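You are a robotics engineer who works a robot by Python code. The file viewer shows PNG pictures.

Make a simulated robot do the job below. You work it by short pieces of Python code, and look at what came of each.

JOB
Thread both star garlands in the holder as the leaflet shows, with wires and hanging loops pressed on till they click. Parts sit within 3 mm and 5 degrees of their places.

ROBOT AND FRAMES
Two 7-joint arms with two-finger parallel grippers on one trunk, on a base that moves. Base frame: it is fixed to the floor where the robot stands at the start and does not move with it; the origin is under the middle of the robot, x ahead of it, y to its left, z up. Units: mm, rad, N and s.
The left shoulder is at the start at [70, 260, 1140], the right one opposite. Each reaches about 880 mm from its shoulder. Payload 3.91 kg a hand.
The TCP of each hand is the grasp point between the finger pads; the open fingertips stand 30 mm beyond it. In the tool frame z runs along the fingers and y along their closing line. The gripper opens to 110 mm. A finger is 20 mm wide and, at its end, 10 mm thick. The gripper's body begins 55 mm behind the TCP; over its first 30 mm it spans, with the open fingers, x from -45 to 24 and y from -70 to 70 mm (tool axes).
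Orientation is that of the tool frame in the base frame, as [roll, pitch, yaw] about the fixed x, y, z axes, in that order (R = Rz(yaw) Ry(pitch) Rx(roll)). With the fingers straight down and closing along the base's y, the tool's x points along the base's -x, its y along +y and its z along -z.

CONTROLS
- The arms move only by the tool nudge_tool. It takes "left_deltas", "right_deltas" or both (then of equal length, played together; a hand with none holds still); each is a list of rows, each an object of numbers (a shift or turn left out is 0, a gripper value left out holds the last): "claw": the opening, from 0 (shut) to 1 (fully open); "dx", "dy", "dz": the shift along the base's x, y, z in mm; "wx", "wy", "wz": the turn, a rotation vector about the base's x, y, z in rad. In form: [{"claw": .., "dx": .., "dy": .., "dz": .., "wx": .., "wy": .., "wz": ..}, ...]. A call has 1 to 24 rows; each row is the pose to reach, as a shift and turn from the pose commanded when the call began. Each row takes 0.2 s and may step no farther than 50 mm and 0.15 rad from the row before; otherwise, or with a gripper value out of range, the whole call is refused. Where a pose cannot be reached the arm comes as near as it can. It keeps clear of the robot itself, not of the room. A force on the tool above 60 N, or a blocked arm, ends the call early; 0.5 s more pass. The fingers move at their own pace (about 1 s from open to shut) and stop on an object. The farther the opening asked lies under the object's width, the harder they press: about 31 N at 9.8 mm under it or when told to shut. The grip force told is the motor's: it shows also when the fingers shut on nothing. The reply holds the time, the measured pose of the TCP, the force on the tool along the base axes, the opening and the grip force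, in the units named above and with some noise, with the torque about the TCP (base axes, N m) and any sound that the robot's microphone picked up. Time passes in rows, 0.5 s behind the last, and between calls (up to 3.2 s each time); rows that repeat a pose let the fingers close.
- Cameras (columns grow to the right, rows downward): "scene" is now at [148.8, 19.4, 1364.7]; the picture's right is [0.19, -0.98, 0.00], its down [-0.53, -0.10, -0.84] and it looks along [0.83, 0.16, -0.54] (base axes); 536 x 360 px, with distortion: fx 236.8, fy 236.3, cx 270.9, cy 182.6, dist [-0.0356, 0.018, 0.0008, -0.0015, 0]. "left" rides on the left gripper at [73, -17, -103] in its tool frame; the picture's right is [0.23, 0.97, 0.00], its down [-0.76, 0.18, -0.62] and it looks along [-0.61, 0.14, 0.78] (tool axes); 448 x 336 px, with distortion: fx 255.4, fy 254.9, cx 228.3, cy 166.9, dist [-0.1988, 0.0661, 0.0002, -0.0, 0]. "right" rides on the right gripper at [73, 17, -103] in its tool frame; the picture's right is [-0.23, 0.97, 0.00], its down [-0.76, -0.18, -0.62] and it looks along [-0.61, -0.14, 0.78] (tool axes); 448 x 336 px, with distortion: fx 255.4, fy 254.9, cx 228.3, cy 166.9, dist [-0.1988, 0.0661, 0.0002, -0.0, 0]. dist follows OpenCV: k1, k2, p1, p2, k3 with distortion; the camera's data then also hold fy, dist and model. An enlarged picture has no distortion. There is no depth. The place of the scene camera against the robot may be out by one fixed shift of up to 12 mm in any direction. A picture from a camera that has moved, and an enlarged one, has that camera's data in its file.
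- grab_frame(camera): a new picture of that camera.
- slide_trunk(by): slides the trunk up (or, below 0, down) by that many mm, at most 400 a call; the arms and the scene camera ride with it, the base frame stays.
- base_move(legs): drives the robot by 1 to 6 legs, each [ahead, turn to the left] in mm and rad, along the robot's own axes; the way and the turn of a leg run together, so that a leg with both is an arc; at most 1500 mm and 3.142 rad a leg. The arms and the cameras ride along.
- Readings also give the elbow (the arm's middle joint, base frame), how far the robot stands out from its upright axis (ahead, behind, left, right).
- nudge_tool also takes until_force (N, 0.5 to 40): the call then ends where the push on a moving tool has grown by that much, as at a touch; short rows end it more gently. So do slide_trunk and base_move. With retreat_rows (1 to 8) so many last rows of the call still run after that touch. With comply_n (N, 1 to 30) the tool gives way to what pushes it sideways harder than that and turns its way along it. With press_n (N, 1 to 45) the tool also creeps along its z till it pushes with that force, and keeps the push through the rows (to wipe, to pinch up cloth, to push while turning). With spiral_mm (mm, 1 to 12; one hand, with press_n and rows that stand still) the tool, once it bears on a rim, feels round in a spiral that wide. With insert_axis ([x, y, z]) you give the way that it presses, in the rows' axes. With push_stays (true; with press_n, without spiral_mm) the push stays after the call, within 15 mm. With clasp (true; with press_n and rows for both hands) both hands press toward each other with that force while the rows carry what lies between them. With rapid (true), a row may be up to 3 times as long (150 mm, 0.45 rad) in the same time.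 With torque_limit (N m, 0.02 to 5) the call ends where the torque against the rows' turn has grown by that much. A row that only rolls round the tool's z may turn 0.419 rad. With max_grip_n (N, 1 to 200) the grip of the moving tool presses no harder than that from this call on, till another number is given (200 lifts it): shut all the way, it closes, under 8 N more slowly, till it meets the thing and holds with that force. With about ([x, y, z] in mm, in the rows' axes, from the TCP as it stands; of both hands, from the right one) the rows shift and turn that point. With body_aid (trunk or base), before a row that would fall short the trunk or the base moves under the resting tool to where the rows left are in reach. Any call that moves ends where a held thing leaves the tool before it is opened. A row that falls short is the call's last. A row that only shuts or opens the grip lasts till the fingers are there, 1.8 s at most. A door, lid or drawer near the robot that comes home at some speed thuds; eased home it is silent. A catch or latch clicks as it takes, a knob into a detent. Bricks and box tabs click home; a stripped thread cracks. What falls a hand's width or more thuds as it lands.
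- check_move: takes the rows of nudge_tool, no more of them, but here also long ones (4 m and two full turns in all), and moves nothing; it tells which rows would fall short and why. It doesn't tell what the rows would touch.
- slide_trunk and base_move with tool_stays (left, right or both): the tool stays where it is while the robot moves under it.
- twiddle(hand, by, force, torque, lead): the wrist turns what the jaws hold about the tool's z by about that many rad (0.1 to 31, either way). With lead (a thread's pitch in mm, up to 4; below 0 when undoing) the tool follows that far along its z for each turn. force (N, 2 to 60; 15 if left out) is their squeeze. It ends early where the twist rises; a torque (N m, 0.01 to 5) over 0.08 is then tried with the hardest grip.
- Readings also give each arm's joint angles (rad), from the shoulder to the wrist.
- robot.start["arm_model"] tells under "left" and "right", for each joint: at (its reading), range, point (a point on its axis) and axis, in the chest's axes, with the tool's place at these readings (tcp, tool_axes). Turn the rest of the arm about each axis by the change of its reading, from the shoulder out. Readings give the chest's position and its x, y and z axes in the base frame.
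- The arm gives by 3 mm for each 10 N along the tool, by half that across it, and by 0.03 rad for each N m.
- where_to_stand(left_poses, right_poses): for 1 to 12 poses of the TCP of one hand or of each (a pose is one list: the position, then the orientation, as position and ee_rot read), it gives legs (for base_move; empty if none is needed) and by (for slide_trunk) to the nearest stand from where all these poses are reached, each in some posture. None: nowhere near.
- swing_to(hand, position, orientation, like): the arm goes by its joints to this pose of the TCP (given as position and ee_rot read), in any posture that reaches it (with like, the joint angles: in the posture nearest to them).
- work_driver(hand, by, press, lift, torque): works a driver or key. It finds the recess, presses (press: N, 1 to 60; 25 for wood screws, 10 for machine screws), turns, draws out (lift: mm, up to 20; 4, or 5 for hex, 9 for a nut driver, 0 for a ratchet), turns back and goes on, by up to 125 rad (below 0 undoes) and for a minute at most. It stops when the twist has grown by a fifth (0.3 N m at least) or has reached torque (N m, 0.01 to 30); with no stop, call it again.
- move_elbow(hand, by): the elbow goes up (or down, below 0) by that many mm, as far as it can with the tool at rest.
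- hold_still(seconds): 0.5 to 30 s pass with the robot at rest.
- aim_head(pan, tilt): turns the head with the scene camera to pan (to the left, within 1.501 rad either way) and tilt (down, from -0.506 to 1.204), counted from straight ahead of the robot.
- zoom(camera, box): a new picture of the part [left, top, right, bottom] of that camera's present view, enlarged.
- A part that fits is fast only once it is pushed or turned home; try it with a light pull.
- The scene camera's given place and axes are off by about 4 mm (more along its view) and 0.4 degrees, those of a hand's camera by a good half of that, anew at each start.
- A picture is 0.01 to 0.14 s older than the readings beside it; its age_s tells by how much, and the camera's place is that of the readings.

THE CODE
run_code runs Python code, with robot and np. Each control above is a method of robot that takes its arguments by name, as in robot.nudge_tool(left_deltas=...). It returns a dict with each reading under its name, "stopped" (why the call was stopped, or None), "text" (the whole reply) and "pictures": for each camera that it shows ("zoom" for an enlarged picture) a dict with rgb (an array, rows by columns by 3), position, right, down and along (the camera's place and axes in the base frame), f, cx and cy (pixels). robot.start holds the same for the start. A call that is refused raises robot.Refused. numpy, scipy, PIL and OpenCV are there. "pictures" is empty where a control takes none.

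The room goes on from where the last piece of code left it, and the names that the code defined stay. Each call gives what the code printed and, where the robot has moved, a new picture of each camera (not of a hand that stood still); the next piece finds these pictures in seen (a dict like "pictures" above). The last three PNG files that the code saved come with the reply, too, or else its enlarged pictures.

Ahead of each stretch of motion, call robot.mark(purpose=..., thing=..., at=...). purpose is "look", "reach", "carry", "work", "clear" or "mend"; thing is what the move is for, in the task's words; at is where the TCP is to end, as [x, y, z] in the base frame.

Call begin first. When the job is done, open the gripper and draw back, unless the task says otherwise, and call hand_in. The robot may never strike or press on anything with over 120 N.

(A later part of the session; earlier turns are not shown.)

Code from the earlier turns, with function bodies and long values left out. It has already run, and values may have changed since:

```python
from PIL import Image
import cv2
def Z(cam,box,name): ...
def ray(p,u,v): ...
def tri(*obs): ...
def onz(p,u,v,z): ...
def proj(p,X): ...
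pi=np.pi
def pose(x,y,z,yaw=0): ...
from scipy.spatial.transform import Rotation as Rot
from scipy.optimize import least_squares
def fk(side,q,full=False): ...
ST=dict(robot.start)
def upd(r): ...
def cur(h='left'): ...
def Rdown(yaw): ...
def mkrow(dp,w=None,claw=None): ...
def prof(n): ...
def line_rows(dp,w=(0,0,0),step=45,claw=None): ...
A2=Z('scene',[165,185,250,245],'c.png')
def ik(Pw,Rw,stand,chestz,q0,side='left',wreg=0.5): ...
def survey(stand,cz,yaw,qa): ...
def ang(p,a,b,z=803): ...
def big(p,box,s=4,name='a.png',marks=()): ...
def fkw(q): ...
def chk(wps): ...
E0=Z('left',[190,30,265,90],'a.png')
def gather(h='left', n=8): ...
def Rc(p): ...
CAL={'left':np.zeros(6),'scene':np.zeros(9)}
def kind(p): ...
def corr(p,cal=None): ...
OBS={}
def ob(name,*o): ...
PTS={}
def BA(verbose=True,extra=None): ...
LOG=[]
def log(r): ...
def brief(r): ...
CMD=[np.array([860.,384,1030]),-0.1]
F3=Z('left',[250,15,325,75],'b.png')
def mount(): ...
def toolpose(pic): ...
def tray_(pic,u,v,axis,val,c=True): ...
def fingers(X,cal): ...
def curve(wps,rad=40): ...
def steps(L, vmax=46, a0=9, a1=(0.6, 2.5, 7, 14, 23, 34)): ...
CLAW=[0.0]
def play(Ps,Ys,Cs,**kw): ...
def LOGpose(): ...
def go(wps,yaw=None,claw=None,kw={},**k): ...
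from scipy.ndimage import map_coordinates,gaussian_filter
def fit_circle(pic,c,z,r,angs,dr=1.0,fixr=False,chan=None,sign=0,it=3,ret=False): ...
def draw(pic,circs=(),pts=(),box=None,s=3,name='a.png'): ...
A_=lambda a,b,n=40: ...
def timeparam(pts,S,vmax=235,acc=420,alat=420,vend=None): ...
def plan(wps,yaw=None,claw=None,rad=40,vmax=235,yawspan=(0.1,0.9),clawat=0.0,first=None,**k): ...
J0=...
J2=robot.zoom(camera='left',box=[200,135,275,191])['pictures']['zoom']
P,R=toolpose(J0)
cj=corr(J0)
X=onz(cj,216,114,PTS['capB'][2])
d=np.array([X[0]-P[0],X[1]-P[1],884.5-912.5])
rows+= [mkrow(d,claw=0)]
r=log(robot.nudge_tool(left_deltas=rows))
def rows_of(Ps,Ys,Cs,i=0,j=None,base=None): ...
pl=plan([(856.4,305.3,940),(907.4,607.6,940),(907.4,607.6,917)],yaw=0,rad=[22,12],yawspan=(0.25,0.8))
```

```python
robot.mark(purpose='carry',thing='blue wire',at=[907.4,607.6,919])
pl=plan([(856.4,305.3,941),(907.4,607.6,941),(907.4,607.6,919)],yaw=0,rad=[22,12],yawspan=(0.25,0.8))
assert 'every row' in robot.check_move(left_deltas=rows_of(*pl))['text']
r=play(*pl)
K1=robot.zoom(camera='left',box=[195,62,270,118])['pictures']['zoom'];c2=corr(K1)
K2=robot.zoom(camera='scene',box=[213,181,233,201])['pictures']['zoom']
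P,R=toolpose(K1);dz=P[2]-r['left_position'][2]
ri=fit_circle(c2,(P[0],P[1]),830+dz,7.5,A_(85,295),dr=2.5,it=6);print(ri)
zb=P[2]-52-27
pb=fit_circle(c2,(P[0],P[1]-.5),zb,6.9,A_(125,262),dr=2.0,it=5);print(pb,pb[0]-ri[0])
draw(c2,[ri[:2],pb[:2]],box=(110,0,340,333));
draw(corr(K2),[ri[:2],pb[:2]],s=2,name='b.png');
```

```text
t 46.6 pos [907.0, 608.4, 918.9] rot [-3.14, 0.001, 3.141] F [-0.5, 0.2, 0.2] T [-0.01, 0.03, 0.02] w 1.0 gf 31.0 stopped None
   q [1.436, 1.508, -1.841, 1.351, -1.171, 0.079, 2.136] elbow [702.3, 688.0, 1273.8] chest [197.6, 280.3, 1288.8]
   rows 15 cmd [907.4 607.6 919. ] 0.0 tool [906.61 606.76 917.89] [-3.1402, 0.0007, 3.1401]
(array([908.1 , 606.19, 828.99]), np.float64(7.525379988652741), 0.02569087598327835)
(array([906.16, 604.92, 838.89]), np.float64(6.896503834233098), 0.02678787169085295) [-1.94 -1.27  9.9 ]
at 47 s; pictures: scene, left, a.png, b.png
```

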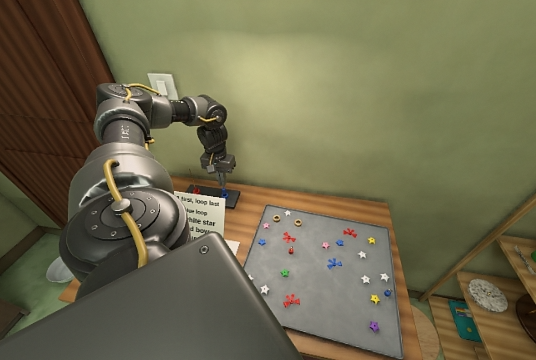

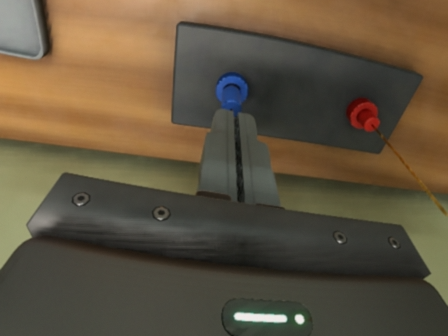

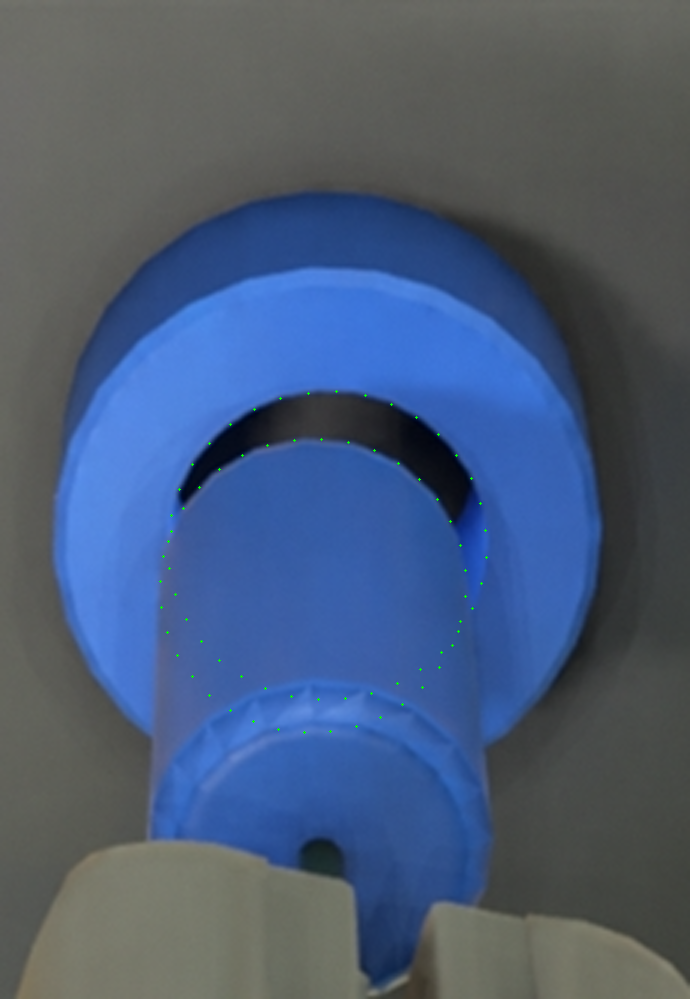

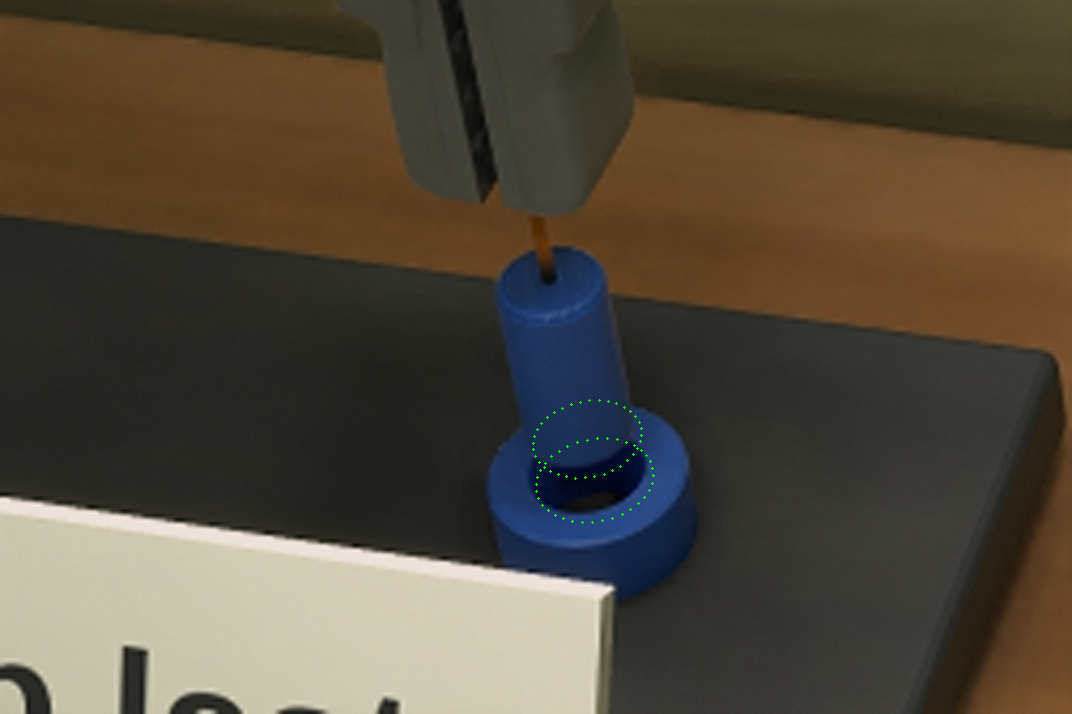

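```python
K3=robot.zoom(camera='left',box=[335,85,448,220])['pictures']['zoom']
robot.mark(purpose='work',thing='blue wire into the blue socket',at=[909,609,897.7])
d=np.array([1.8,1.1,0])
rows=[mkrow(d*min(1,(i+1)/2)+[0,0,-z]) for i,z in enumerate([1.5,4,6.5,8.5,10.5,13,16,19,21,23,25])]
r=log(robot.nudge_tool(left_deltas=rows,until_force=8));brief(r);print(LOGpose()[0])
K4=Z('left',[190,62,280,130],'a.png');K5=Z('scene',[205,176,241,204],'b.png')
```

```text
t 49.7 pos [909.2, 608.7, 897.6] rot [-3.14, 0.001, 3.141] F [-1.7, -1.0, 2.1] T [0.02, 0.0, 0.0] w 1.0 gf 31.4 stopped stopped in row 11 (left hand): the force on the tool changed by as much as was asked; the commanded pose now lies on the row's line, as far along as the tool got
   q [1.375, 1.477, -1.864, 1.311, -1.093, 0.105, 2.136] elbow [709.2, 678.3, 1267.3] chest [196.0, 280.8, 1290.1]
   >> heard: snap
   >> stopped in row 11 (left hand): the force on the tool changed by as much as was asked; the commanded pose now lies on the row's line, as far along as the tool got
[908.66 608.67 896.81]
a.png (333, 448, 3) {'position': array([ 835.5,  591.2, 1002. ]), 'right': array([-0.23,  0.97, -0.  ]), 'down': array([0.76, 0.18, 0.62]), 'along': array([ 0.61,  0.14, -0.78]), 'f': 1170.7, 'cx': 191.3, 'cy': 503.1, 'age_s': 0.016}
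b.png (357, 536, 3) {'position': array([ 323.9,  270.3, 1495.8]), 'right': array([ 0.24, -0.97,  0.  ]), 'down': array([-0.66, -0.17, -0.73]), 'along': array([ 0.71,  0.18, -0.68]), 'f': 3008.5, 'cx': 877.0, 'cy': 84.1, 'age_s': 0.027}
at 50 s; pictures: scene, left, a.png, b.png
```

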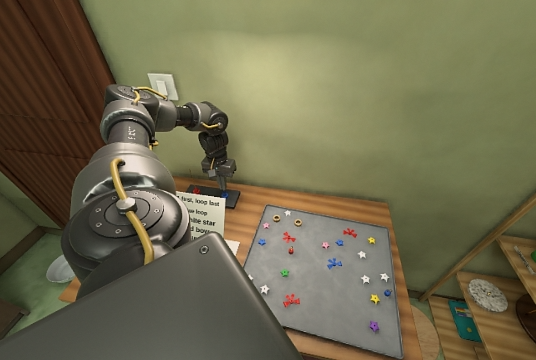

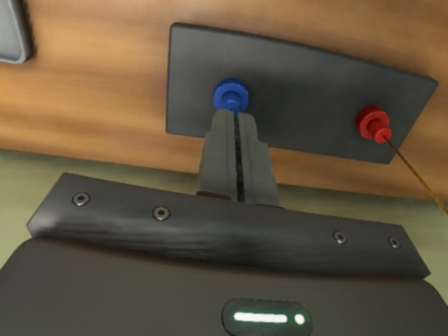

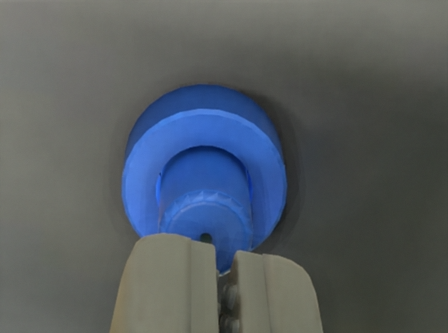

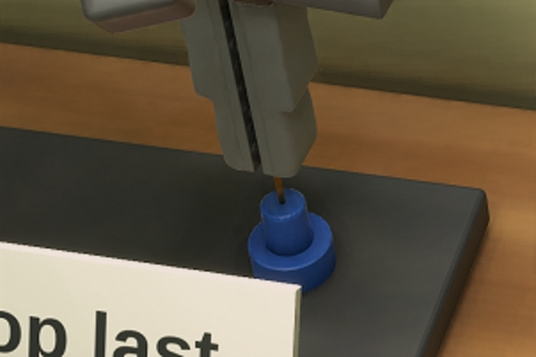

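```python
robot.mark(purpose='work',thing='blue wire, light pull check',at=[909,609,899])
rows=[mkrow([0,0,z]) for z in (0.8,1.6,2.4,3.2,4.0)]
r=log(robot.nudge_tool(left_deltas=rows,until_force=5));brief(r)
CMD[0]=np.array([909.2,608.7,897.8])
SP={}
est=dict(white1=(892,350.3),pink1=(818,414.4),blue1=(750.5,411),white2=(617,414),white3=(598,359),rbow1=(791,325.7),rbow2=(584,277),rbow3=(853,121),bbow=(724,168),pink2=(788.6,201.8),blue2=(810,156),yellow1=(843.7,51),white4=(780.6,83.4),white5=(698,75),white6=(719,19),yellow2=(646,51),rloop=(737,309),bloop=(672,16))
sc=corr(robot.grab_frame(camera='scene')['pictures']['scene'])
tiles=[]
for k,(x,y) in est.items():
    u,v=proj(sc,(x,y,814));u=int(round(u));v=int(round(v))
    SP[k]=robot.zoom(camera='scene',box=[u-18,v-12,u+18,v+12])['pictures']['zoom']
def topview(pic,c,z,half=30,ppm=5):
    g=np.arange(-half*ppm,half*ppm)/ppm
    Y,X=np.meshgrid(c[1]-g,c[0]-g)   # up = +x, left = +y
    uv=proj(pic,np.c_[X.ravel(),Y.ravel(),np.full(X.size,z)]).reshape(X.shape+(2,)).astype(np.float32)
    return cv2.remap(pic['rgb'],uv[...,0],uv[...,1],cv2.INTER_CUBIC)
for k in est:
    im=topview(corr(SP[k]),est[k],812,30,4).copy();cv2.putText(im,k,(4,14),0,0.5,(0,255,0),1);cv2.drawMarker(im,(120,120),(0,255,0),cv2.MARKER_CROSS,8,1);tiles.append(im)
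Image.fromarray(np.vstack([np.hstack(tiles[i:i+6]) for i in (0,6,12)])).save('a.png')
```

```text
t 51.1 pos [909.2, 608.7, 897.6] rot [-3.14, 0.001, 3.141] F [-1.9, -0.5, 0.3] T [0.04, -0.03, -0.01] w 1.0 gf 31.1 stopped stopped in row 4 (left hand): the force on the tool changed by as much as was asked; the commanded pose now lies on the row's line, as far along as the tool got
   q [1.375, 1.48, -1.861, 1.316, -1.093, 0.101, 2.138] elbow [709.9, 677.7, 1272.1] chest [197.0, 279.7, 1289.1]
   >> stopped in row 4 (left hand): the force on the tool changed by as much as was asked; the commanded pose now lies on the row's line, as far along as the tool got
at 51 s; pictures: scene, a.png
```

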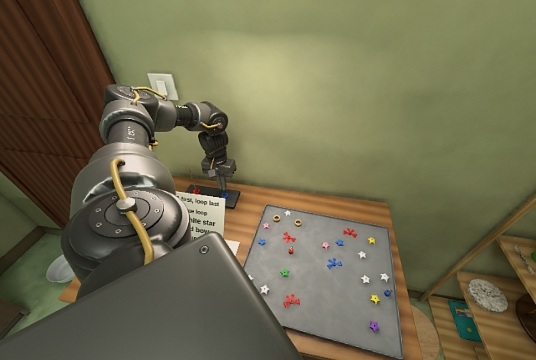

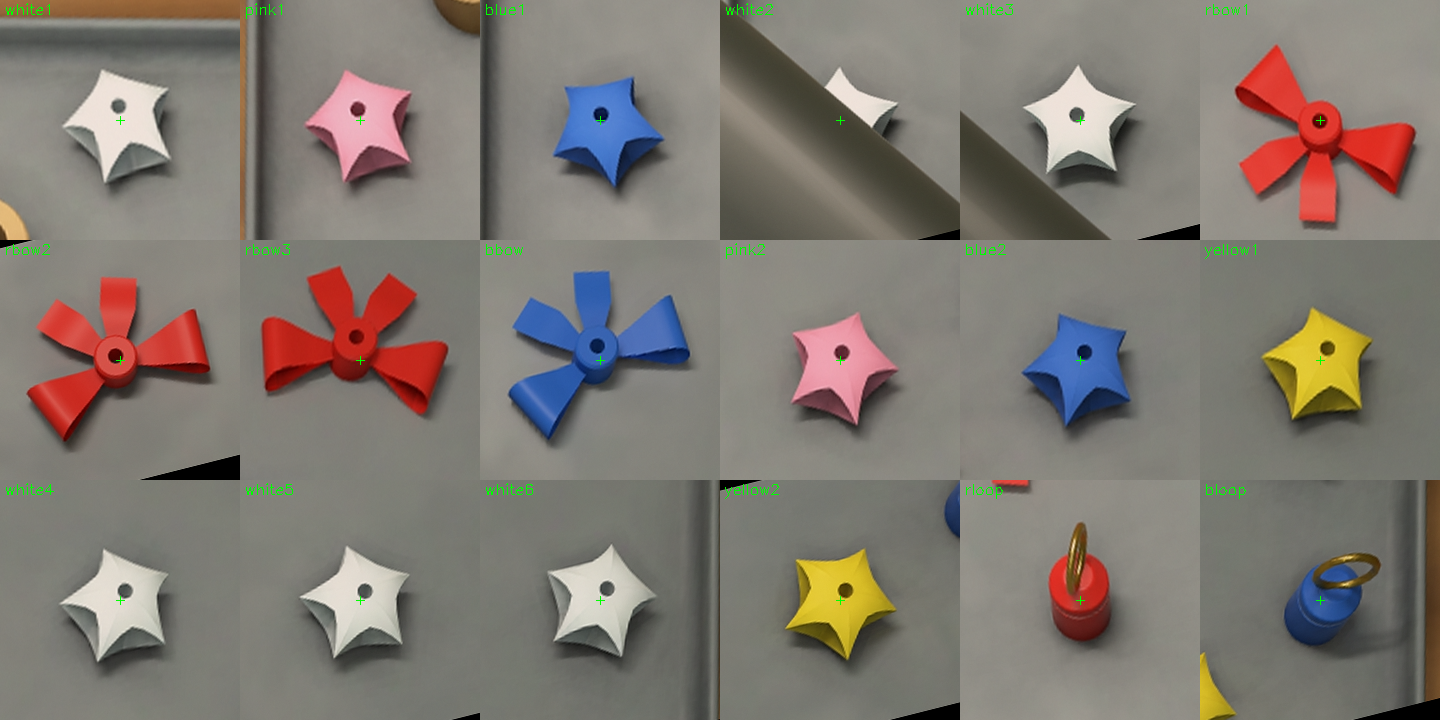

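```python
def colmask(im,col):
    f=gaussian_filter(im.astype(float),(0.7,0.7,0));r_,g_,b_=f[...,0],f[...,1],f[...,2];s=f.sum(-1)+1
    if col=='white':
        g=f.mean(-1);bg=np.median(g);hi=np.percentile(g,97);return g>(bg*0.6+hi*0.4)
    bg=np.median((f/s[...,None]).reshape(-1,3),0);d=np.linalg.norm(f/s[...,None]-bg,axis=-1)
    return d>0.4*np.percentile(d,93)
def fit_star(pic,c,col,zt=810.6,ppm=6,half=21):
    im=topview(pic,c,zt,half,ppm);m=colmask(im,col).astype(np.uint8)
    n,lab,st,cen=cv2.connectedComponentsWithStats(m);h=half*ppm
    i=1+np.argmax(st[1:,4]/(1+(np.linalg.norm(cen[1:]-h,axis=1)/(8*ppm))**4))
    cnt=max(cv2.findContours((lab==i).astype(np.uint8),cv2.RETR_EXTERNAL,cv2.CHAIN_APPROX_NONE)[0],key=len)[:,0].astype(float)
    W=np.c_[c[0]-(cnt[:,1]-h)/ppm,c[1]-(cnt[:,0]-h)/ppm]
    c0=np.array(cv2.minEnclosingCircle(W.astype(np.float32))[0],float)
    th=np.linspace(0,2*pi/5,144,endpoint=False)
    sup=lambda t:sum(((W-c0)@np.array([np.cos(t+k*2*pi/5),np.sin(t+k*2*pi/5)])).max() for k in range(5))
    t=th[np.argmax([sup(t) for t in th])];tips=[]
    for k in range(5):
        a=t+k*2*pi/5;sc_=(W-c0)@np.array([np.cos(a),np.sin(a)]);tips.append(W[sc_>sc_.max()-0.25].mean(0))
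    tips=np.array(tips);cc=tips.mean(0);zc=((tips-cc)@[1,1j]*np.exp(-1j*np.arange(5)*2*pi/5)).mean()
    a=np.angle(zc);Rr=abs(zc);mod=cc+Rr*np.c_[np.cos(a+np.arange(5)*2*pi/5),np.sin(a+np.arange(5)*2*pi/5)]
    im=im.copy()
    for q in list(mod)+[cc]: cv2.circle(im,(int(round(h-(q[1]-c[1])*ppm)),int(round(h-(q[0]-c[0])*ppm))),2,(0,255,0),-1)
    return cc,a,Rr,float(np.linalg.norm(mod-tips,axis=1).max()),im
STAR={};tiles=[]
for k in est:
    col=k[:-1]
    if col in('white','pink','blue','yellow'):
        pic=corr(SP[k]) if k!='white2' else corr(A2)
        cc,a,Rr,e,im=fit_star(pic,est[k],col);STAR[k]=(cc,a);print(k,cc,round(np.degrees(a),1),round(Rr,2),round(e,2),PTS.get(k));tiles.append(im)
Image.fromarray(np.vstack([np.hstack(tiles[i:i+6]) for i in (0,6)])).save('a.png')
cc,a,Rr,e,im=fit_star(corr(F3),est['pink1'],'pink',ppm=12);print('hand view',cc,np.degrees(a),Rr,e);Image.fromarray(im).save('b.png')
```

```text
white1 [892.08 350.28] 19.7 14.44 0.19 [892.02 350.33 816.6 ]
pink1 [817.47 414.04] 16.8 14.75 0.17 [817.87 414.29 815.54]
blue1 [749.18 409.92] 44.7 14.55 0.2 None
white2 [616.37 414.12] 4.6 14.48 0.44 None
white3 [597.76 359.31] 1.7 14.43 0.12 None
pink2 [787.48 201.86] 53.2 14.7 0.21 [788.54 201.68 815.14]
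blue2 [808.8  155.72] 21.5 14.55 0.14 [809.83 155.73 815.25]
yellow1 [843.26  50.66] 8.3 14.66 0.34 [843.71  50.66 816.27]
white4 [780.18  83.51] 15.2 14.32 0.32 [780.61  83.2  816.07]
white5 [698.08  75.32] 12.1 14.3 0.35 [698.15  74.88 816.03]
white6 [719.69  19.28] 60.2 14.22 0.96 None
yellow2 [646.37  51.19] 45.3 14.61 0.23 None
hand view [817.67 413.97] 17.13570516143785 14.682854644201859 0.06484095245490021
at 51 s; pictures: a.png, b.png
```

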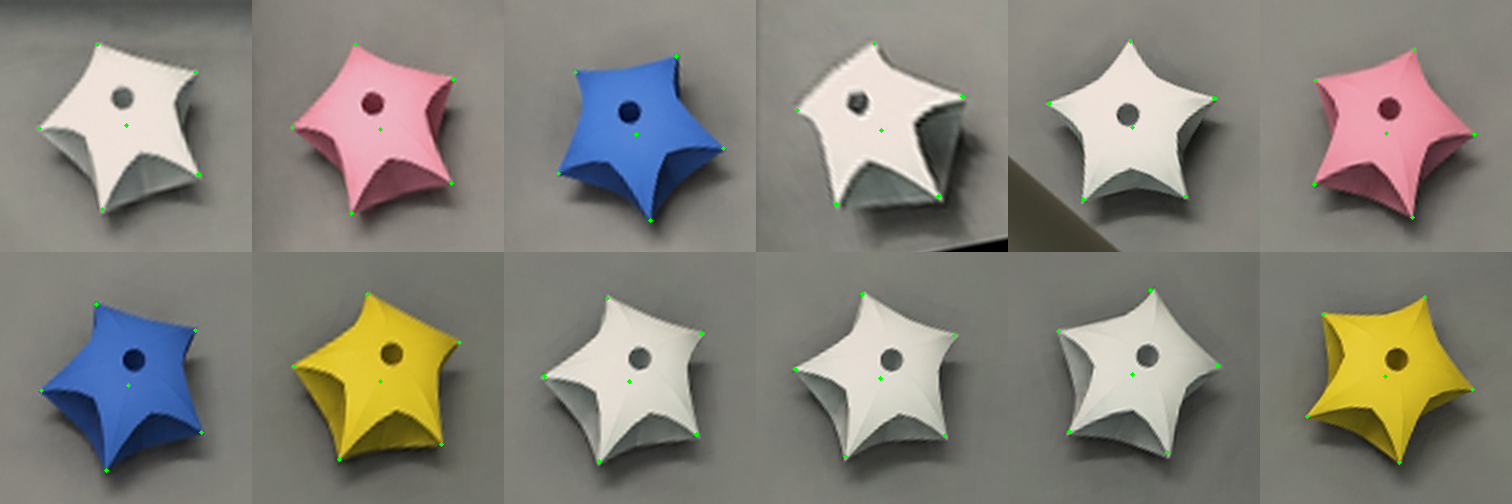

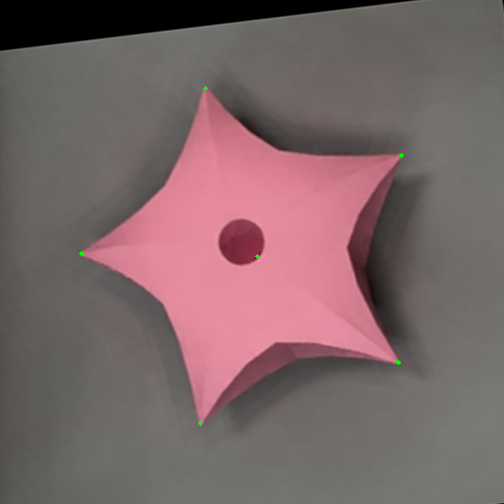

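```python
def star_grasp(k,yaw_pref):
    cc,a=STAR[k];best=None
    for j in range(-15,15):
        yw=a-pi/2+j*pi/5
        if best is None or abs(yw-yaw_pref)<abs(best[0]-yaw_pref): best=(yw,1 if j%2==0 else -1)
    yw,s=best;ty=np.array([-np.sin(yw),np.cos(yw)])
    return cc+s*1.41*ty,yw,s
def okrows(pl):
    Ps,Ys,Cs=pl;n=len(Ps)
    idx=list(range(n)) if n<=24 else sorted(set(np.linspace(0,n-1,24).round().astype(int)))
    t=robot.check_move(left_deltas=[mkrow(Ps[k]-CMD[0],[0,0,Ys[k]-CMD[1]]) for k in idx])['text']
    if 'every row' not in t: print('CHECK',t)
    return 'every row' in t
g,yw,s=star_grasp('white1',0);print(g,yw,s)
ZG=837.0
pl=plan([(909.2,608.7,1000),(g[0],g[1],1000),(g[0],g[1],ZG+3)],yaw=yw,rad=[25,60],first=0.38)
print(len(pl[0]))
if okrows(pl):
    robot.mark(purpose='reach',thing='white star 1 of the red garland',at=[float(g[0]),float(g[1]),ZG])
    r=play(*pl)
    M0=Z('left',[180,75,300,165],'a.png');M1=Z('scene',[268,195,310,223],'b.png')
```

```text
[892.04 351.69] 0.029977522937362444 1
19
t 55.9 pos [892.5, 351.7, 840.5] rot [-3.139, 0.004, -3.115] F [-0.7, 0.0, 0.4] T [0.0, 0.02, 0.02] w 41.0 gf 0.0 stopped None
   q [1.388, 0.995, -1.984, 1.414, -0.993, -0.017, 2.737] elbow [787.1, 517.3, 1231.3] chest [196.9, 279.8, 1288.6]
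   rows 19 cmd [892.04 351.69 840.  ] 0.03 tool [893.23 352.18 839.87] [-3.1391, 0.0041, -3.1173]
a.png (333, 448, 3) {'position': array([820.3, 332.9, 944.8]), 'right': array([-0.25,  0.97, -0.  ]), 'down': array([0.75, 0.2 , 0.63]), 'along': array([ 0.61,  0.15, -0.78]), 'f': 902.4, 'cx': 180.0, 'cy': 339.6, 'age_s': 0.039}
b.png (357, 536, 3) {'position': array([ 324.8,  270.5, 1495.3]), 'right': array([ 0.24, -0.97,  0.  ]), 'down': array([-0.66, -0.17, -0.73]), 'along': array([ 0.71,  0.18, -0.68]), 'f': 3008.5, 'cx': 37.5, 'cy': -158.0, 'age_s': 0.017}
at 56 s; pictures: scene, left, a.png, b.png
```

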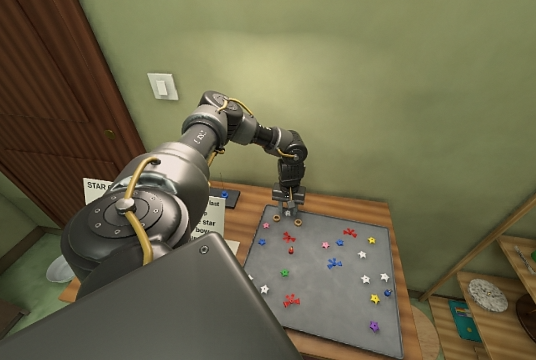

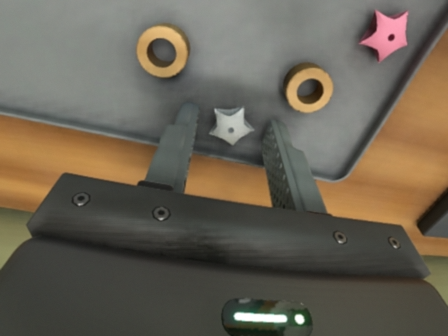

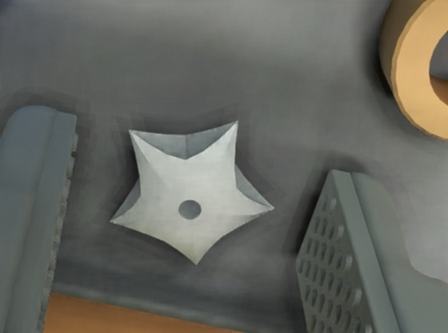

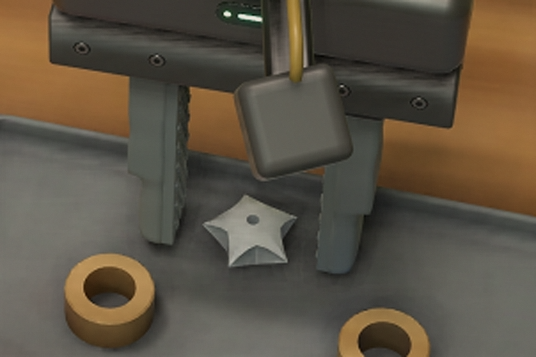

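```python
def toolcam(pic):
    # the picture's camera expressed in the tool frame (constant mount, calibrated)
    P,R=toolpose(pic);c=corr(pic);q=dict(c)
    q['position']=R.inv().apply(c['position']-P)
    for k in('right','down','along'): q[k]=R.inv().apply(c[k])
    return q
def star_pose(pic,tips,hole=None,Rr=None,hh=5.4,zfix=None):
    tc=toolcam(pic);tips=np.array(tips,float)
    W=np.array([onz(tc,u,v,28) for u,v in tips]);c=W.mean(0);an=np.arctan2(W[:,1]-c[1],W[:,0]-c[0]);a0=np.angle(np.exp(5j*an).sum())/5
    ks=np.round((an-a0)/(2*pi/5))
    def f(x):
        z=zfix if zfix is not None else x[2];rr=Rr if Rr is not None else x[4];an=x[3]+ks*2*pi/5
        X=np.c_[x[0]+rr*np.cos(an),x[1]+rr*np.sin(an),np.full(len(an),z)]
        res=list((proj(tc,X)-tips).ravel())
        if hole is not None: res+=list(proj(tc,[x[0],x[1],z-x[5]])-hole)
        return np.r_[res,1e-3*(x[2]-28),1e-3*(x[4]-14.8),1e-3*(x[5]-hh)]
    s=least_squares(f,[c[0],c[1],28,a0,14.8,hh]);return s.x,np.abs(s.fun).max()
tp=[(129.5,129.5),(238.5,120.5),(274.5,208),(197,264.5),(109.5,221.5)]
for z in (28.5,29.3,30.3): print(z,star_pose(M0,tp,(189.5,209),zfix=z))
for nm,(a,b,c_) in dict(t1=((E0,41,201),(M0,129.5,129.5),(M1,287,263)),t2=((E0,108.5,183.5),(M0,238.5,120.5),(M1,228,266)),t3=((E0,147,245.5),(M0,274.5,208),(M1,203,224)),t4=((E0,104.5,297),(M0,197,264.5),(M1,246,194)),hole=((E0,86,247.5),(M0,189.5,209),(M1,252.5,219))).items():
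    print(nm,tri(*[(corr(p),u,v) for p,u,v in (a,b)]),tri(*[(corr(p),u,v) for p,u,v in (b,c_)]))
tc=toolcam(seen['left']);print('body corners',onz(tc,63,173,-55),onz(tc,403,222,-55))
```

```text
28.5 (array([ 1.66, -2.55, 28.  ,  0.31, 14.85,  5.81]), np.float64(0.6485136669659539))
29.3 (array([ 1.22, -2.44, 28.  ,  0.31, 14.94,  5.84]), np.float64(0.648513661624321))
30.3 (array([ 0.68, -2.29, 28.  ,  0.31, 15.05,  5.89]), np.float64(0.6485136722871516))
t1 (array([885.12, 337.76, 807.25]), [0.22, 0.22]) (array([884.22, 337.88, 809.37]), [0.41, 0.41])
t2 (array([878.53, 354.41, 808.6 ]), [0.22, 0.22]) (array([878.08, 354.33, 810.28]), [0.33, 0.33])
t3 (array([892.37, 365.09, 808.99]), [0.27, 0.27]) (array([892.52, 364.99, 809.33]), [0.14, 0.14])
t4 (array([906.73, 355.11, 809.51]), [0.3, 0.3]) (array([907.57, 355.11, 808.61]), [0.03, 0.03])
hole (array([892.76, 350.  , 814.97]), [0.32, 0.32]) (array([892.96, 350.16, 815.3 ]), [0.43, 0.43])
body corners [ 23.15 -56.88 -55.  ] [ 24.84  52.4  -55.  ]
at 56 s; pictures: none, as the robot has not moved
```

```python
def settle_close(d,force=12):
    d=np.array(d,float)
    rows=[mkrow(d*0.6),mkrow(d),mkrow(d,claw=0)]
    r=log(robot.nudge_tool(left_deltas=rows,max_grip_n=force));CMD[0]=CMD[0]+d;CLAW[0]=0;brief(r);print('   tool',LOGpose()[0]);return r
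r=settle_close([-0.9,-0.9,-4.0])
M2=Z('left',[190,90,280,158],'a.png');M3=Z('scene',[268,195,310,223],'b.png')
```

```text
t 57.9 pos [891.8, 351.9, 835.2] rot [-3.139, 0.001, -3.106] F [-0.3, -0.2, 0.4] T [-0.01, -0.01, 0.03] w 25.4 gf 10.4 stopped None
   q [1.374, 0.991, -1.979, 1.408, -0.984, -0.021, 2.744] elbow [786.0, 519.1, 1230.2] chest [196.9, 279.7, 1288.6]
   tool [892.52 353.28 834.86]
a.png (333, 448, 3) {'position': array([819.9, 333.2, 939.8]), 'right': array([-0.26,  0.97, -0.  ]), 'down': array([0.75, 0.2 , 0.63]), 'along': array([ 0.6 ,  0.16, -0.78]), 'f': 1209.4, 'cx': 190.9, 'cy': 374.9, 'age_s': 0.029}
b.png (357, 536, 3) {'position': array([ 324.8,  270.4, 1495.3]), 'right': array([ 0.24, -0.97, -0.  ]), 'down': array([-0.66, -0.17, -0.73]), 'along': array([ 0.71,  0.18, -0.68]), 'f': 3008.5, 'cx': 37.5, 'cy': -158.0, 'age_s': 0.04}
at 58 s; pictures: scene, left, a.png, b.png
```

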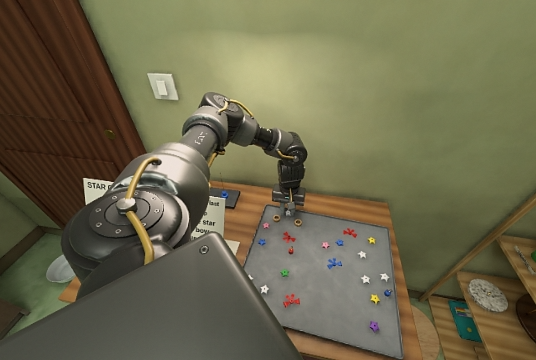

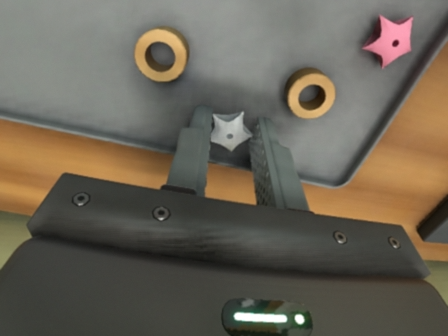

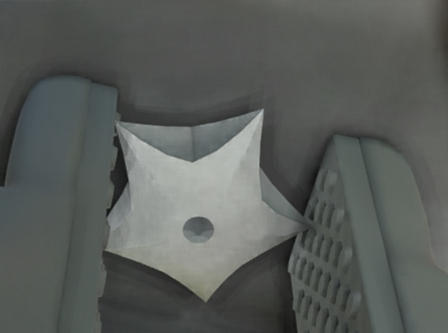

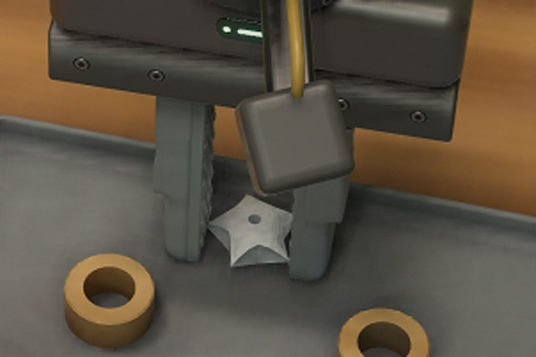

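```python
x,e=star_pose(M2,[(116,120),(263,108),(312,229),(206,303)],(198,229.5),Rr=15.0);print(x,e)
WIRE={'R':np.array([900.5,727.5,943.7]),'B':np.array([908.5,607.8,943.7])}
t=WIRE['R'][:2]+np.array([x[0],-x[1]])+[-0.7,-0.5]
pl=plan([(CMD[0][0],CMD[0][1],1003),(t[0],t[1],1003),(t[0],t[1],995)],yaw=0,rad=[75,8])
if okrows(pl):
    robot.mark(purpose='carry',thing='white star 1 onto the red wire',at=[float(t[0]),float(t[1]),940])
    r=play(*pl)
    N0=Z('left',[195,85,270,155],'a.png');N1=Z('scene',[172,160,214,200],'b.png');N2=Z('left',[190,25,270,105],'c.png')
```

```text
[-0.62 -2.85 25.28  0.32 14.8   5.96] 1.3277850114181433
CHECK left hand would fall short: row 11, 12, 13, 14, 15, 16, 17 (row 11: joint 3, 5 at its end (1 is at the shoulder); short by 38.0 mm and 0.0 rad; another posture of the arm reaches the last pose; with body_aid the robot looks for a place from which the rows are in reach)
at 58 s; pictures: scene
```

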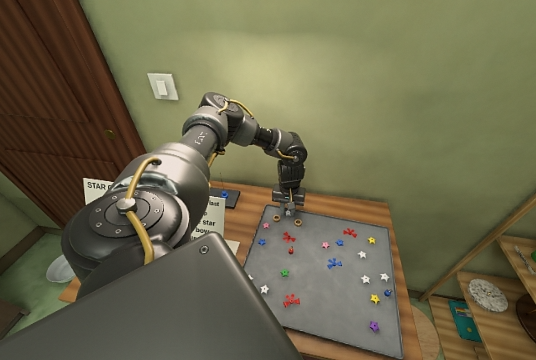

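```python
import time
Bc=np.array([195.4,281.1,0])
def virt(P,yaw,dl,h,sh=(0,0)):
    Q=Rot.from_euler('z',-dl).apply(np.array(P,float)-Bc-[sh[0],sh[1],0])+Bc-[0,0,h];return Q,yaw-dl
def vcheck(seq,dl,h,sh=(0,0)):
    rows=[]
    for P,yw in seq:
        Q,y2=virt(P,yw,dl,h,sh);rows.append(mkrow(Q-CMD[0],[0,0,y2-CMD[1]]))
    t=robot.check_move(left_deltas=rows)['text']
    return 'ok' if 'every row' in t else t[28:120]
def trip(P,yw,W,n=8):
    P=np.array(P,float);hi=np.r_[P[:2],1000];Wh=np.r_[W[:2],1003]
    s=[(hi,yw),(P,yw),(hi,yw)]
    s+=[(hi+(Wh-hi)*a,yw*(1-a)) for a in np.linspace(0,1,n+1)[1:]]
    s+=[(np.r_[W[:2],900],0),(Wh,0)]
    s+=[(Wh+(hi-Wh)*a,yw*a) for a in np.linspace(0,1,n+1)[1:]]+[(P,yw)]
    return s
tests=dict(white1=((892,351,836),0,'R'),yellow1=((843,51,836),-0.8,'B'),rbow3=((853,121,836),-0.3,'R'),white6=((720,19,836),-1.0,'R'),white2=((616,414,836),-1.0,'R'))
t0=time.time()
for dl,h in ((0,0),(0,50),(0,100),(0.15,0),(0.15,50),(0.25,0)):
    print(dl,h)
    for k,(P,yw,w) in tests.items(): print('   ',k,vcheck(trip(P,yw,WIRE[w]),dl,h))
print(time.time()-t0)
```

```text
0 0
    white1 row 8, 9, 10, 11, 12, 22 (row 8: joint 3, 5 at its end (1 is at the shoulder); short by 10.0
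    yellow1 ok
    rbow3 row 9, 10, 11, 12, 21, 22 (row 9: joint 3, 5 at its end (1 is at the shoulder); short by 7.0
    white6 row 9, 10, 11, 12, 20, 21, 22 (row 9: joint 3, 5 at its end (1 is at the shoulder); short by
    white2 row 1, 2, 3, 4, 5, 20, 21, 22 (row 1: joint 4 at its end (1 is at the shoulder); short by 69
0 50
    white1 ok
    yellow1 ok
    rbow3 ok
    white6 ok
    white2 row 1, 2, 3, 4, 20, 21, 22 (row 1: joint 4 at its end (1 is at the shoulder); short by 44.0 
0 100
    white1 ok
    yellow1 row 2 (row 2: joint 3 at its end (1 is at the shoulder); short by 5.0 mm and 0.0 rad; anothe
    rbow3 ok
    white6 ok
    white2 row 1, 3, 21 (row 1: joint 4 at its end (1 is at the shoulder); short by 8.0 mm and 0.035 ra
0.15 0
    white1 ok
    yellow1 ok
    rbow3 ok
    white6 ok
    white2 row 1, 2, 3, 4, 8, 9, 20, 21, 22 (row 1: joint 3, 4 at its end (1 is at the shoulder); short
0.15 50
    white1 ok
    yellow1 row 2, 22 (row 2: joint 3 at its end (1 is at the shoulder); short by 48.0 mm and 0.0 rad; a
    rbow3 ok
    white6 ok
    white2 row 1, 3, 4, 21 (row 1: joint 3, 4 at its end (1 is at the shoulder); short by 14.0 mm and 0
0.25 0
    white1 ok
    yellow1 row 2, 3, 22 (row 2: joint 3 at its end (1 is at the shoulder); short by 102.0 mm and 0.0 ra
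    rbow3 ok
    white6 ok
    white2 row 1, 3, 4, 21 (row 1: joint 3, 4 at its end (1 is at the shoulder); short by 18.0 mm and 0
18.11485981941223
at 58 s; pictures: scene
```

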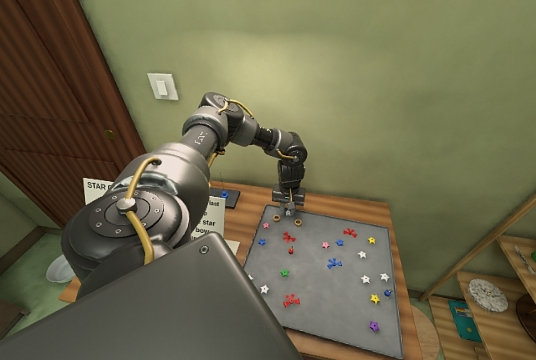

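```python
def trip2(P,yw,W,n=8,yh=0):
    P=np.array(P,float);Wh=np.r_[W[:2],1003];hi=np.r_[P[:2],900];mid=np.array([W[0]-15,500,1000])
    out=[hi+(mid-hi)*a for a in np.linspace(0,1,7)[1:]]+[mid+(Wh-mid)*a for a in (0.33,0.66,1)]
    ys=list(yw+(yh-yw)*np.linspace(0,1,10)[1:])
    s=[(hi,yw),(P,yw),(hi,yw)]+list(zip(out,ys))+[(np.r_[W[:2],900],yh),(Wh,yh)]+list(zip(out[::-1][1:],ys[::-1][1:]))+[(hi,yw),(P,yw)]
    return s
tests=dict(yellow1=((843,51,836),-0.8,'B'),rbow3=((853,121,836),-0.15,'R'),white6=((720,19,836),-1.0,'R'),white2=((616,414,836),-1.0,'R'),white3=((598,359,836),-1.0,'R'),white4=((780,83,836),-0.7,'R'),pink1=((817,414,836),0,'R'),rbow1=((791,326,836),-0.5,'R'),rbow2=((584,277,836),-2.65,'R'),bbow=((724,168,836),-2.65,'B'),bloop=((672,16,836),-1.0,'B'),rloop=((737,309,836),-0.5,'R'))
for h in (70,):
    for k,(P,yw,w) in tests.items(): print(h,k,vcheck(trip2(P,yw,WIRE[w]),0,h))
```

```text
70 yellow1 ok
70 rbow3 ok
70 white6 ok
70 white2 ok
70 white3 ok
70 white4 ok
70 pink1 ok
70 rbow1 ok
70 rbow2 ok
70 bbow ok
70 bloop ok
70 rloop ok
at 58 s; pictures: scene
```

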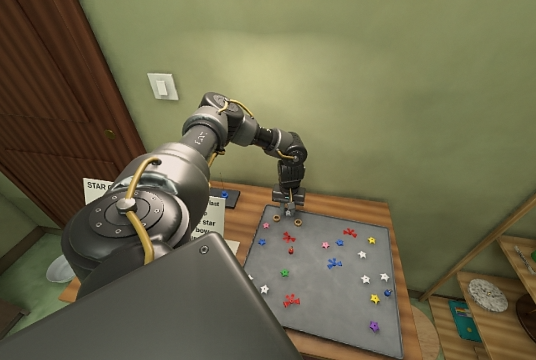

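```python
print('mount now',mount()[0]);print(np.array([R.inv().apply(c-p) for p,R,c,M in LOG]).T)
MT0=np.mean([R.inv().apply(c-p) for p,R,c,M in LOG[:4]],0);MR=mount()[1]
MTG=mount()[0]
TCAM=MT0+MR.as_matrix()@CAL['left'][:3];RCAM=MR.as_matrix()@Rot.from_rotvec(CAL['left'][3:6]).as_matrix();print(TCAM)
def toolcam(pic):
    q=dict(pic);q.update(position=TCAM.copy(),right=RCAM[:,0],down=RCAM[:,1],along=RCAM[:,2]);return q
def toolR(pic): return Rot.from_matrix(Rc(pic))*MR.inv()
def wcam(pic,P=None):
    # hand picture placed in the base frame from the TCP reading and the camera's axes
    P=np.array(ST['left_position'] if P is None else P,float);R=toolR(pic);M=R.as_matrix()@RCAM
    q=dict(pic);q.update(position=P+R.apply(TCAM),right=M[:,0],down=M[:,1],along=M[:,2]);return q
x,e=star_pose(M2,[(116,120),(263,108),(312,229),(206,303)],(198,229.5),Rr=15.0);print(x,e)
t=WIRE['R'][:2]+np.array([x[0],-x[1]])+[-0.7,-0.5]
robot.mark(purpose='carry',thing='white star 1 onto the red wire',at=[float(t[0]),float(t[1]),940])
r=log(robot.slide_trunk(by=70));brief(r)
CMD[0]=np.array(r['left_position'])-[0.5,0.5,-0.3]
pl=plan([(CMD[0][0],CMD[0][1]+60,1003),(t[0],t[1],1003),(t[0],t[1],995)],yaw=0,rad=[60,8])
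if okrows(pl):
    r=play(*pl)
    N0=Z('left',[195,85,270,155],'a.png');N1=Z('scene',[175,170,217,215],'b.png');N2=Z('left',[190,25,270,105],'c.png')
```

```text
mount now [  72.92  -17.7  -105.16]
[[  73.19   72.71   72.53   72.78   73.7    73.     73.1    73.     73.     73.1    73.19   73.     72.05   72.     73.28   73.59   73.59   72.26   72.42]
 [ -15.21  -16.35  -16.26  -16.98  -17.47  -18.81  -18.71  -18.81  -18.71  -18.71  -17.51  -17.21  -18.35  -18.75  -19.41  -17.71  -17.71  -17.14  -16.4 ]
 [-105.29 -105.1  -105.52 -104.88 -105.41 -105.72 -105.82 -105.72 -105.72 -105.72 -105.22 -106.04 -105.42 -104.03 -104.34 -104.45 -104.45 -104.55 -104.63]]
[  74.4   -20.14 -105.1 ]
[-0.74 -1.36 25.24  0.32 14.8   5.96] 1.327784366373976
t 59.4 pos [891.4, 351.5, 905.0] rot [-3.139, 0.001, -3.106] F [0.4, 1.3, 0.8] T [-0.02, 0.0, 0.0] w 25.4 gf 10.6 stopped None
   q [1.393, 0.986, -2.014, 1.412, -0.967, -0.01, 2.756] elbow [786.0, 515.5, 1303.6] chest [197.2, 279.7, 1358.5]
t 62.5 pos [898.0, 729.0, 993.9] rot [3.138, 0.005, 3.14] F [-0.1, 0.3, 0.3] T [0.0, -0.03, -0.01] w 25.4 gf 10.5 stopped None
   q [1.491, 1.604, -1.955, 1.086, -1.152, 0.209, 1.799] elbow [676.0, 711.8, 1346.7] chest [196.9, 280.1, 1358.5]
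   rows 15 cmd [899.06 728.36 995.  ] 0.0 tool [898.84 728.87 993.55] [3.1382, 0.0024, 3.1384]
a.png (333, 448, 3) {'position': array([ 825.7,  711.1, 1098.5]), 'right': array([-0.22,  0.97,  0.  ]), 'down': array([0.76, 0.17, 0.63]), 'along': array([ 0.61,  0.14, -0.78]), 'f': 1175.4, 'cx': 203.8, 'cy': 387.5, 'age_s': 0.029}
b.png (357, 536, 3) {'position': array([ 324.8,  270.6, 1565.7]), 'right': array([ 0.24, -0.97,  0.  ]), 'down': array([-0.66, -0.17, -0.73]), 'along': array([ 0.71,  0.18, -0.68]), 'f': 1869.9, 'cx': 860.6, 'cy': 100.0, 'age_s': 0.04}
c.png (333, 448, 3) {'position': array([ 825.7,  711.1, 1098.5]), 'right': array([-0.22,  0.97,  0.  ]), 'down': array([0.76, 0.17, 0.63]), 'along': array([ 0.61,  0.14, -0.78]), 'f': 947.2, 'cx': 217.1, 'cy': 565.3, 'age_s': 0.029}
at 63 s; pictures: scene, right, left, a.png, b.png, c.png
```

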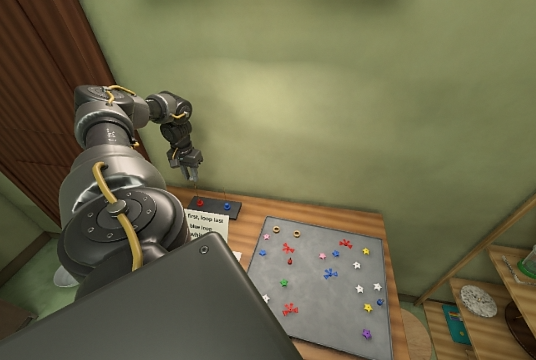

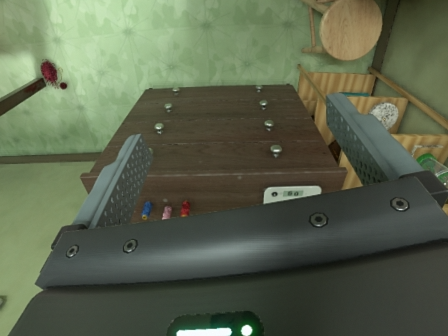

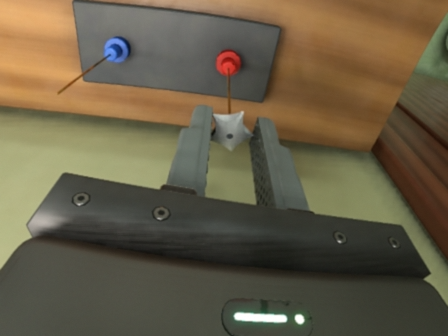

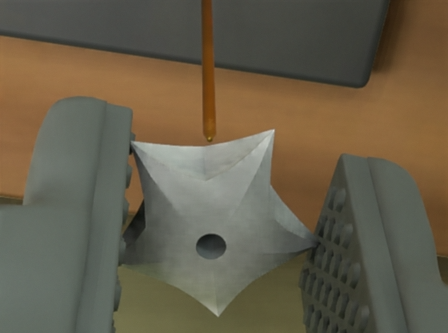

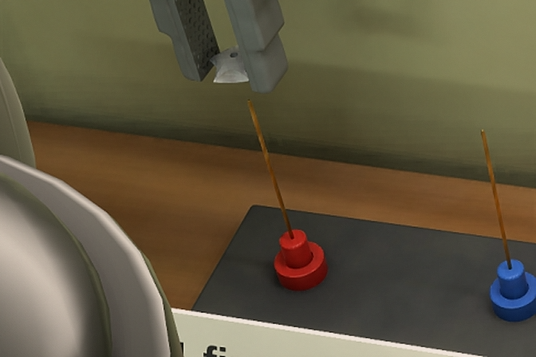

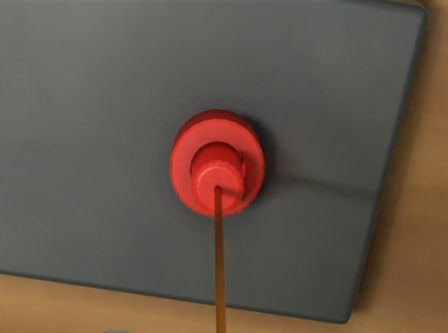

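```python
N3=robot.zoom(camera='left',box=[200,102,260,156])['pictures']['zoom']
N4=robot.zoom(camera='left',box=[45,30,140,100])['pictures']['zoom']
N5=robot.zoom(camera='scene',box=[184,170,204,190])['pictures']['zoom']
big(N3,(60,0,400,333),3,'a.png');big(N4,(0,0,448,333),2,'b.png');big(N5,(130,0,420,357),3,'c.png');print(N3['f'],N5['f'])
```

```text
1540.4 3599.4
at 63 s; pictures: a.png, b.png, c.png
```

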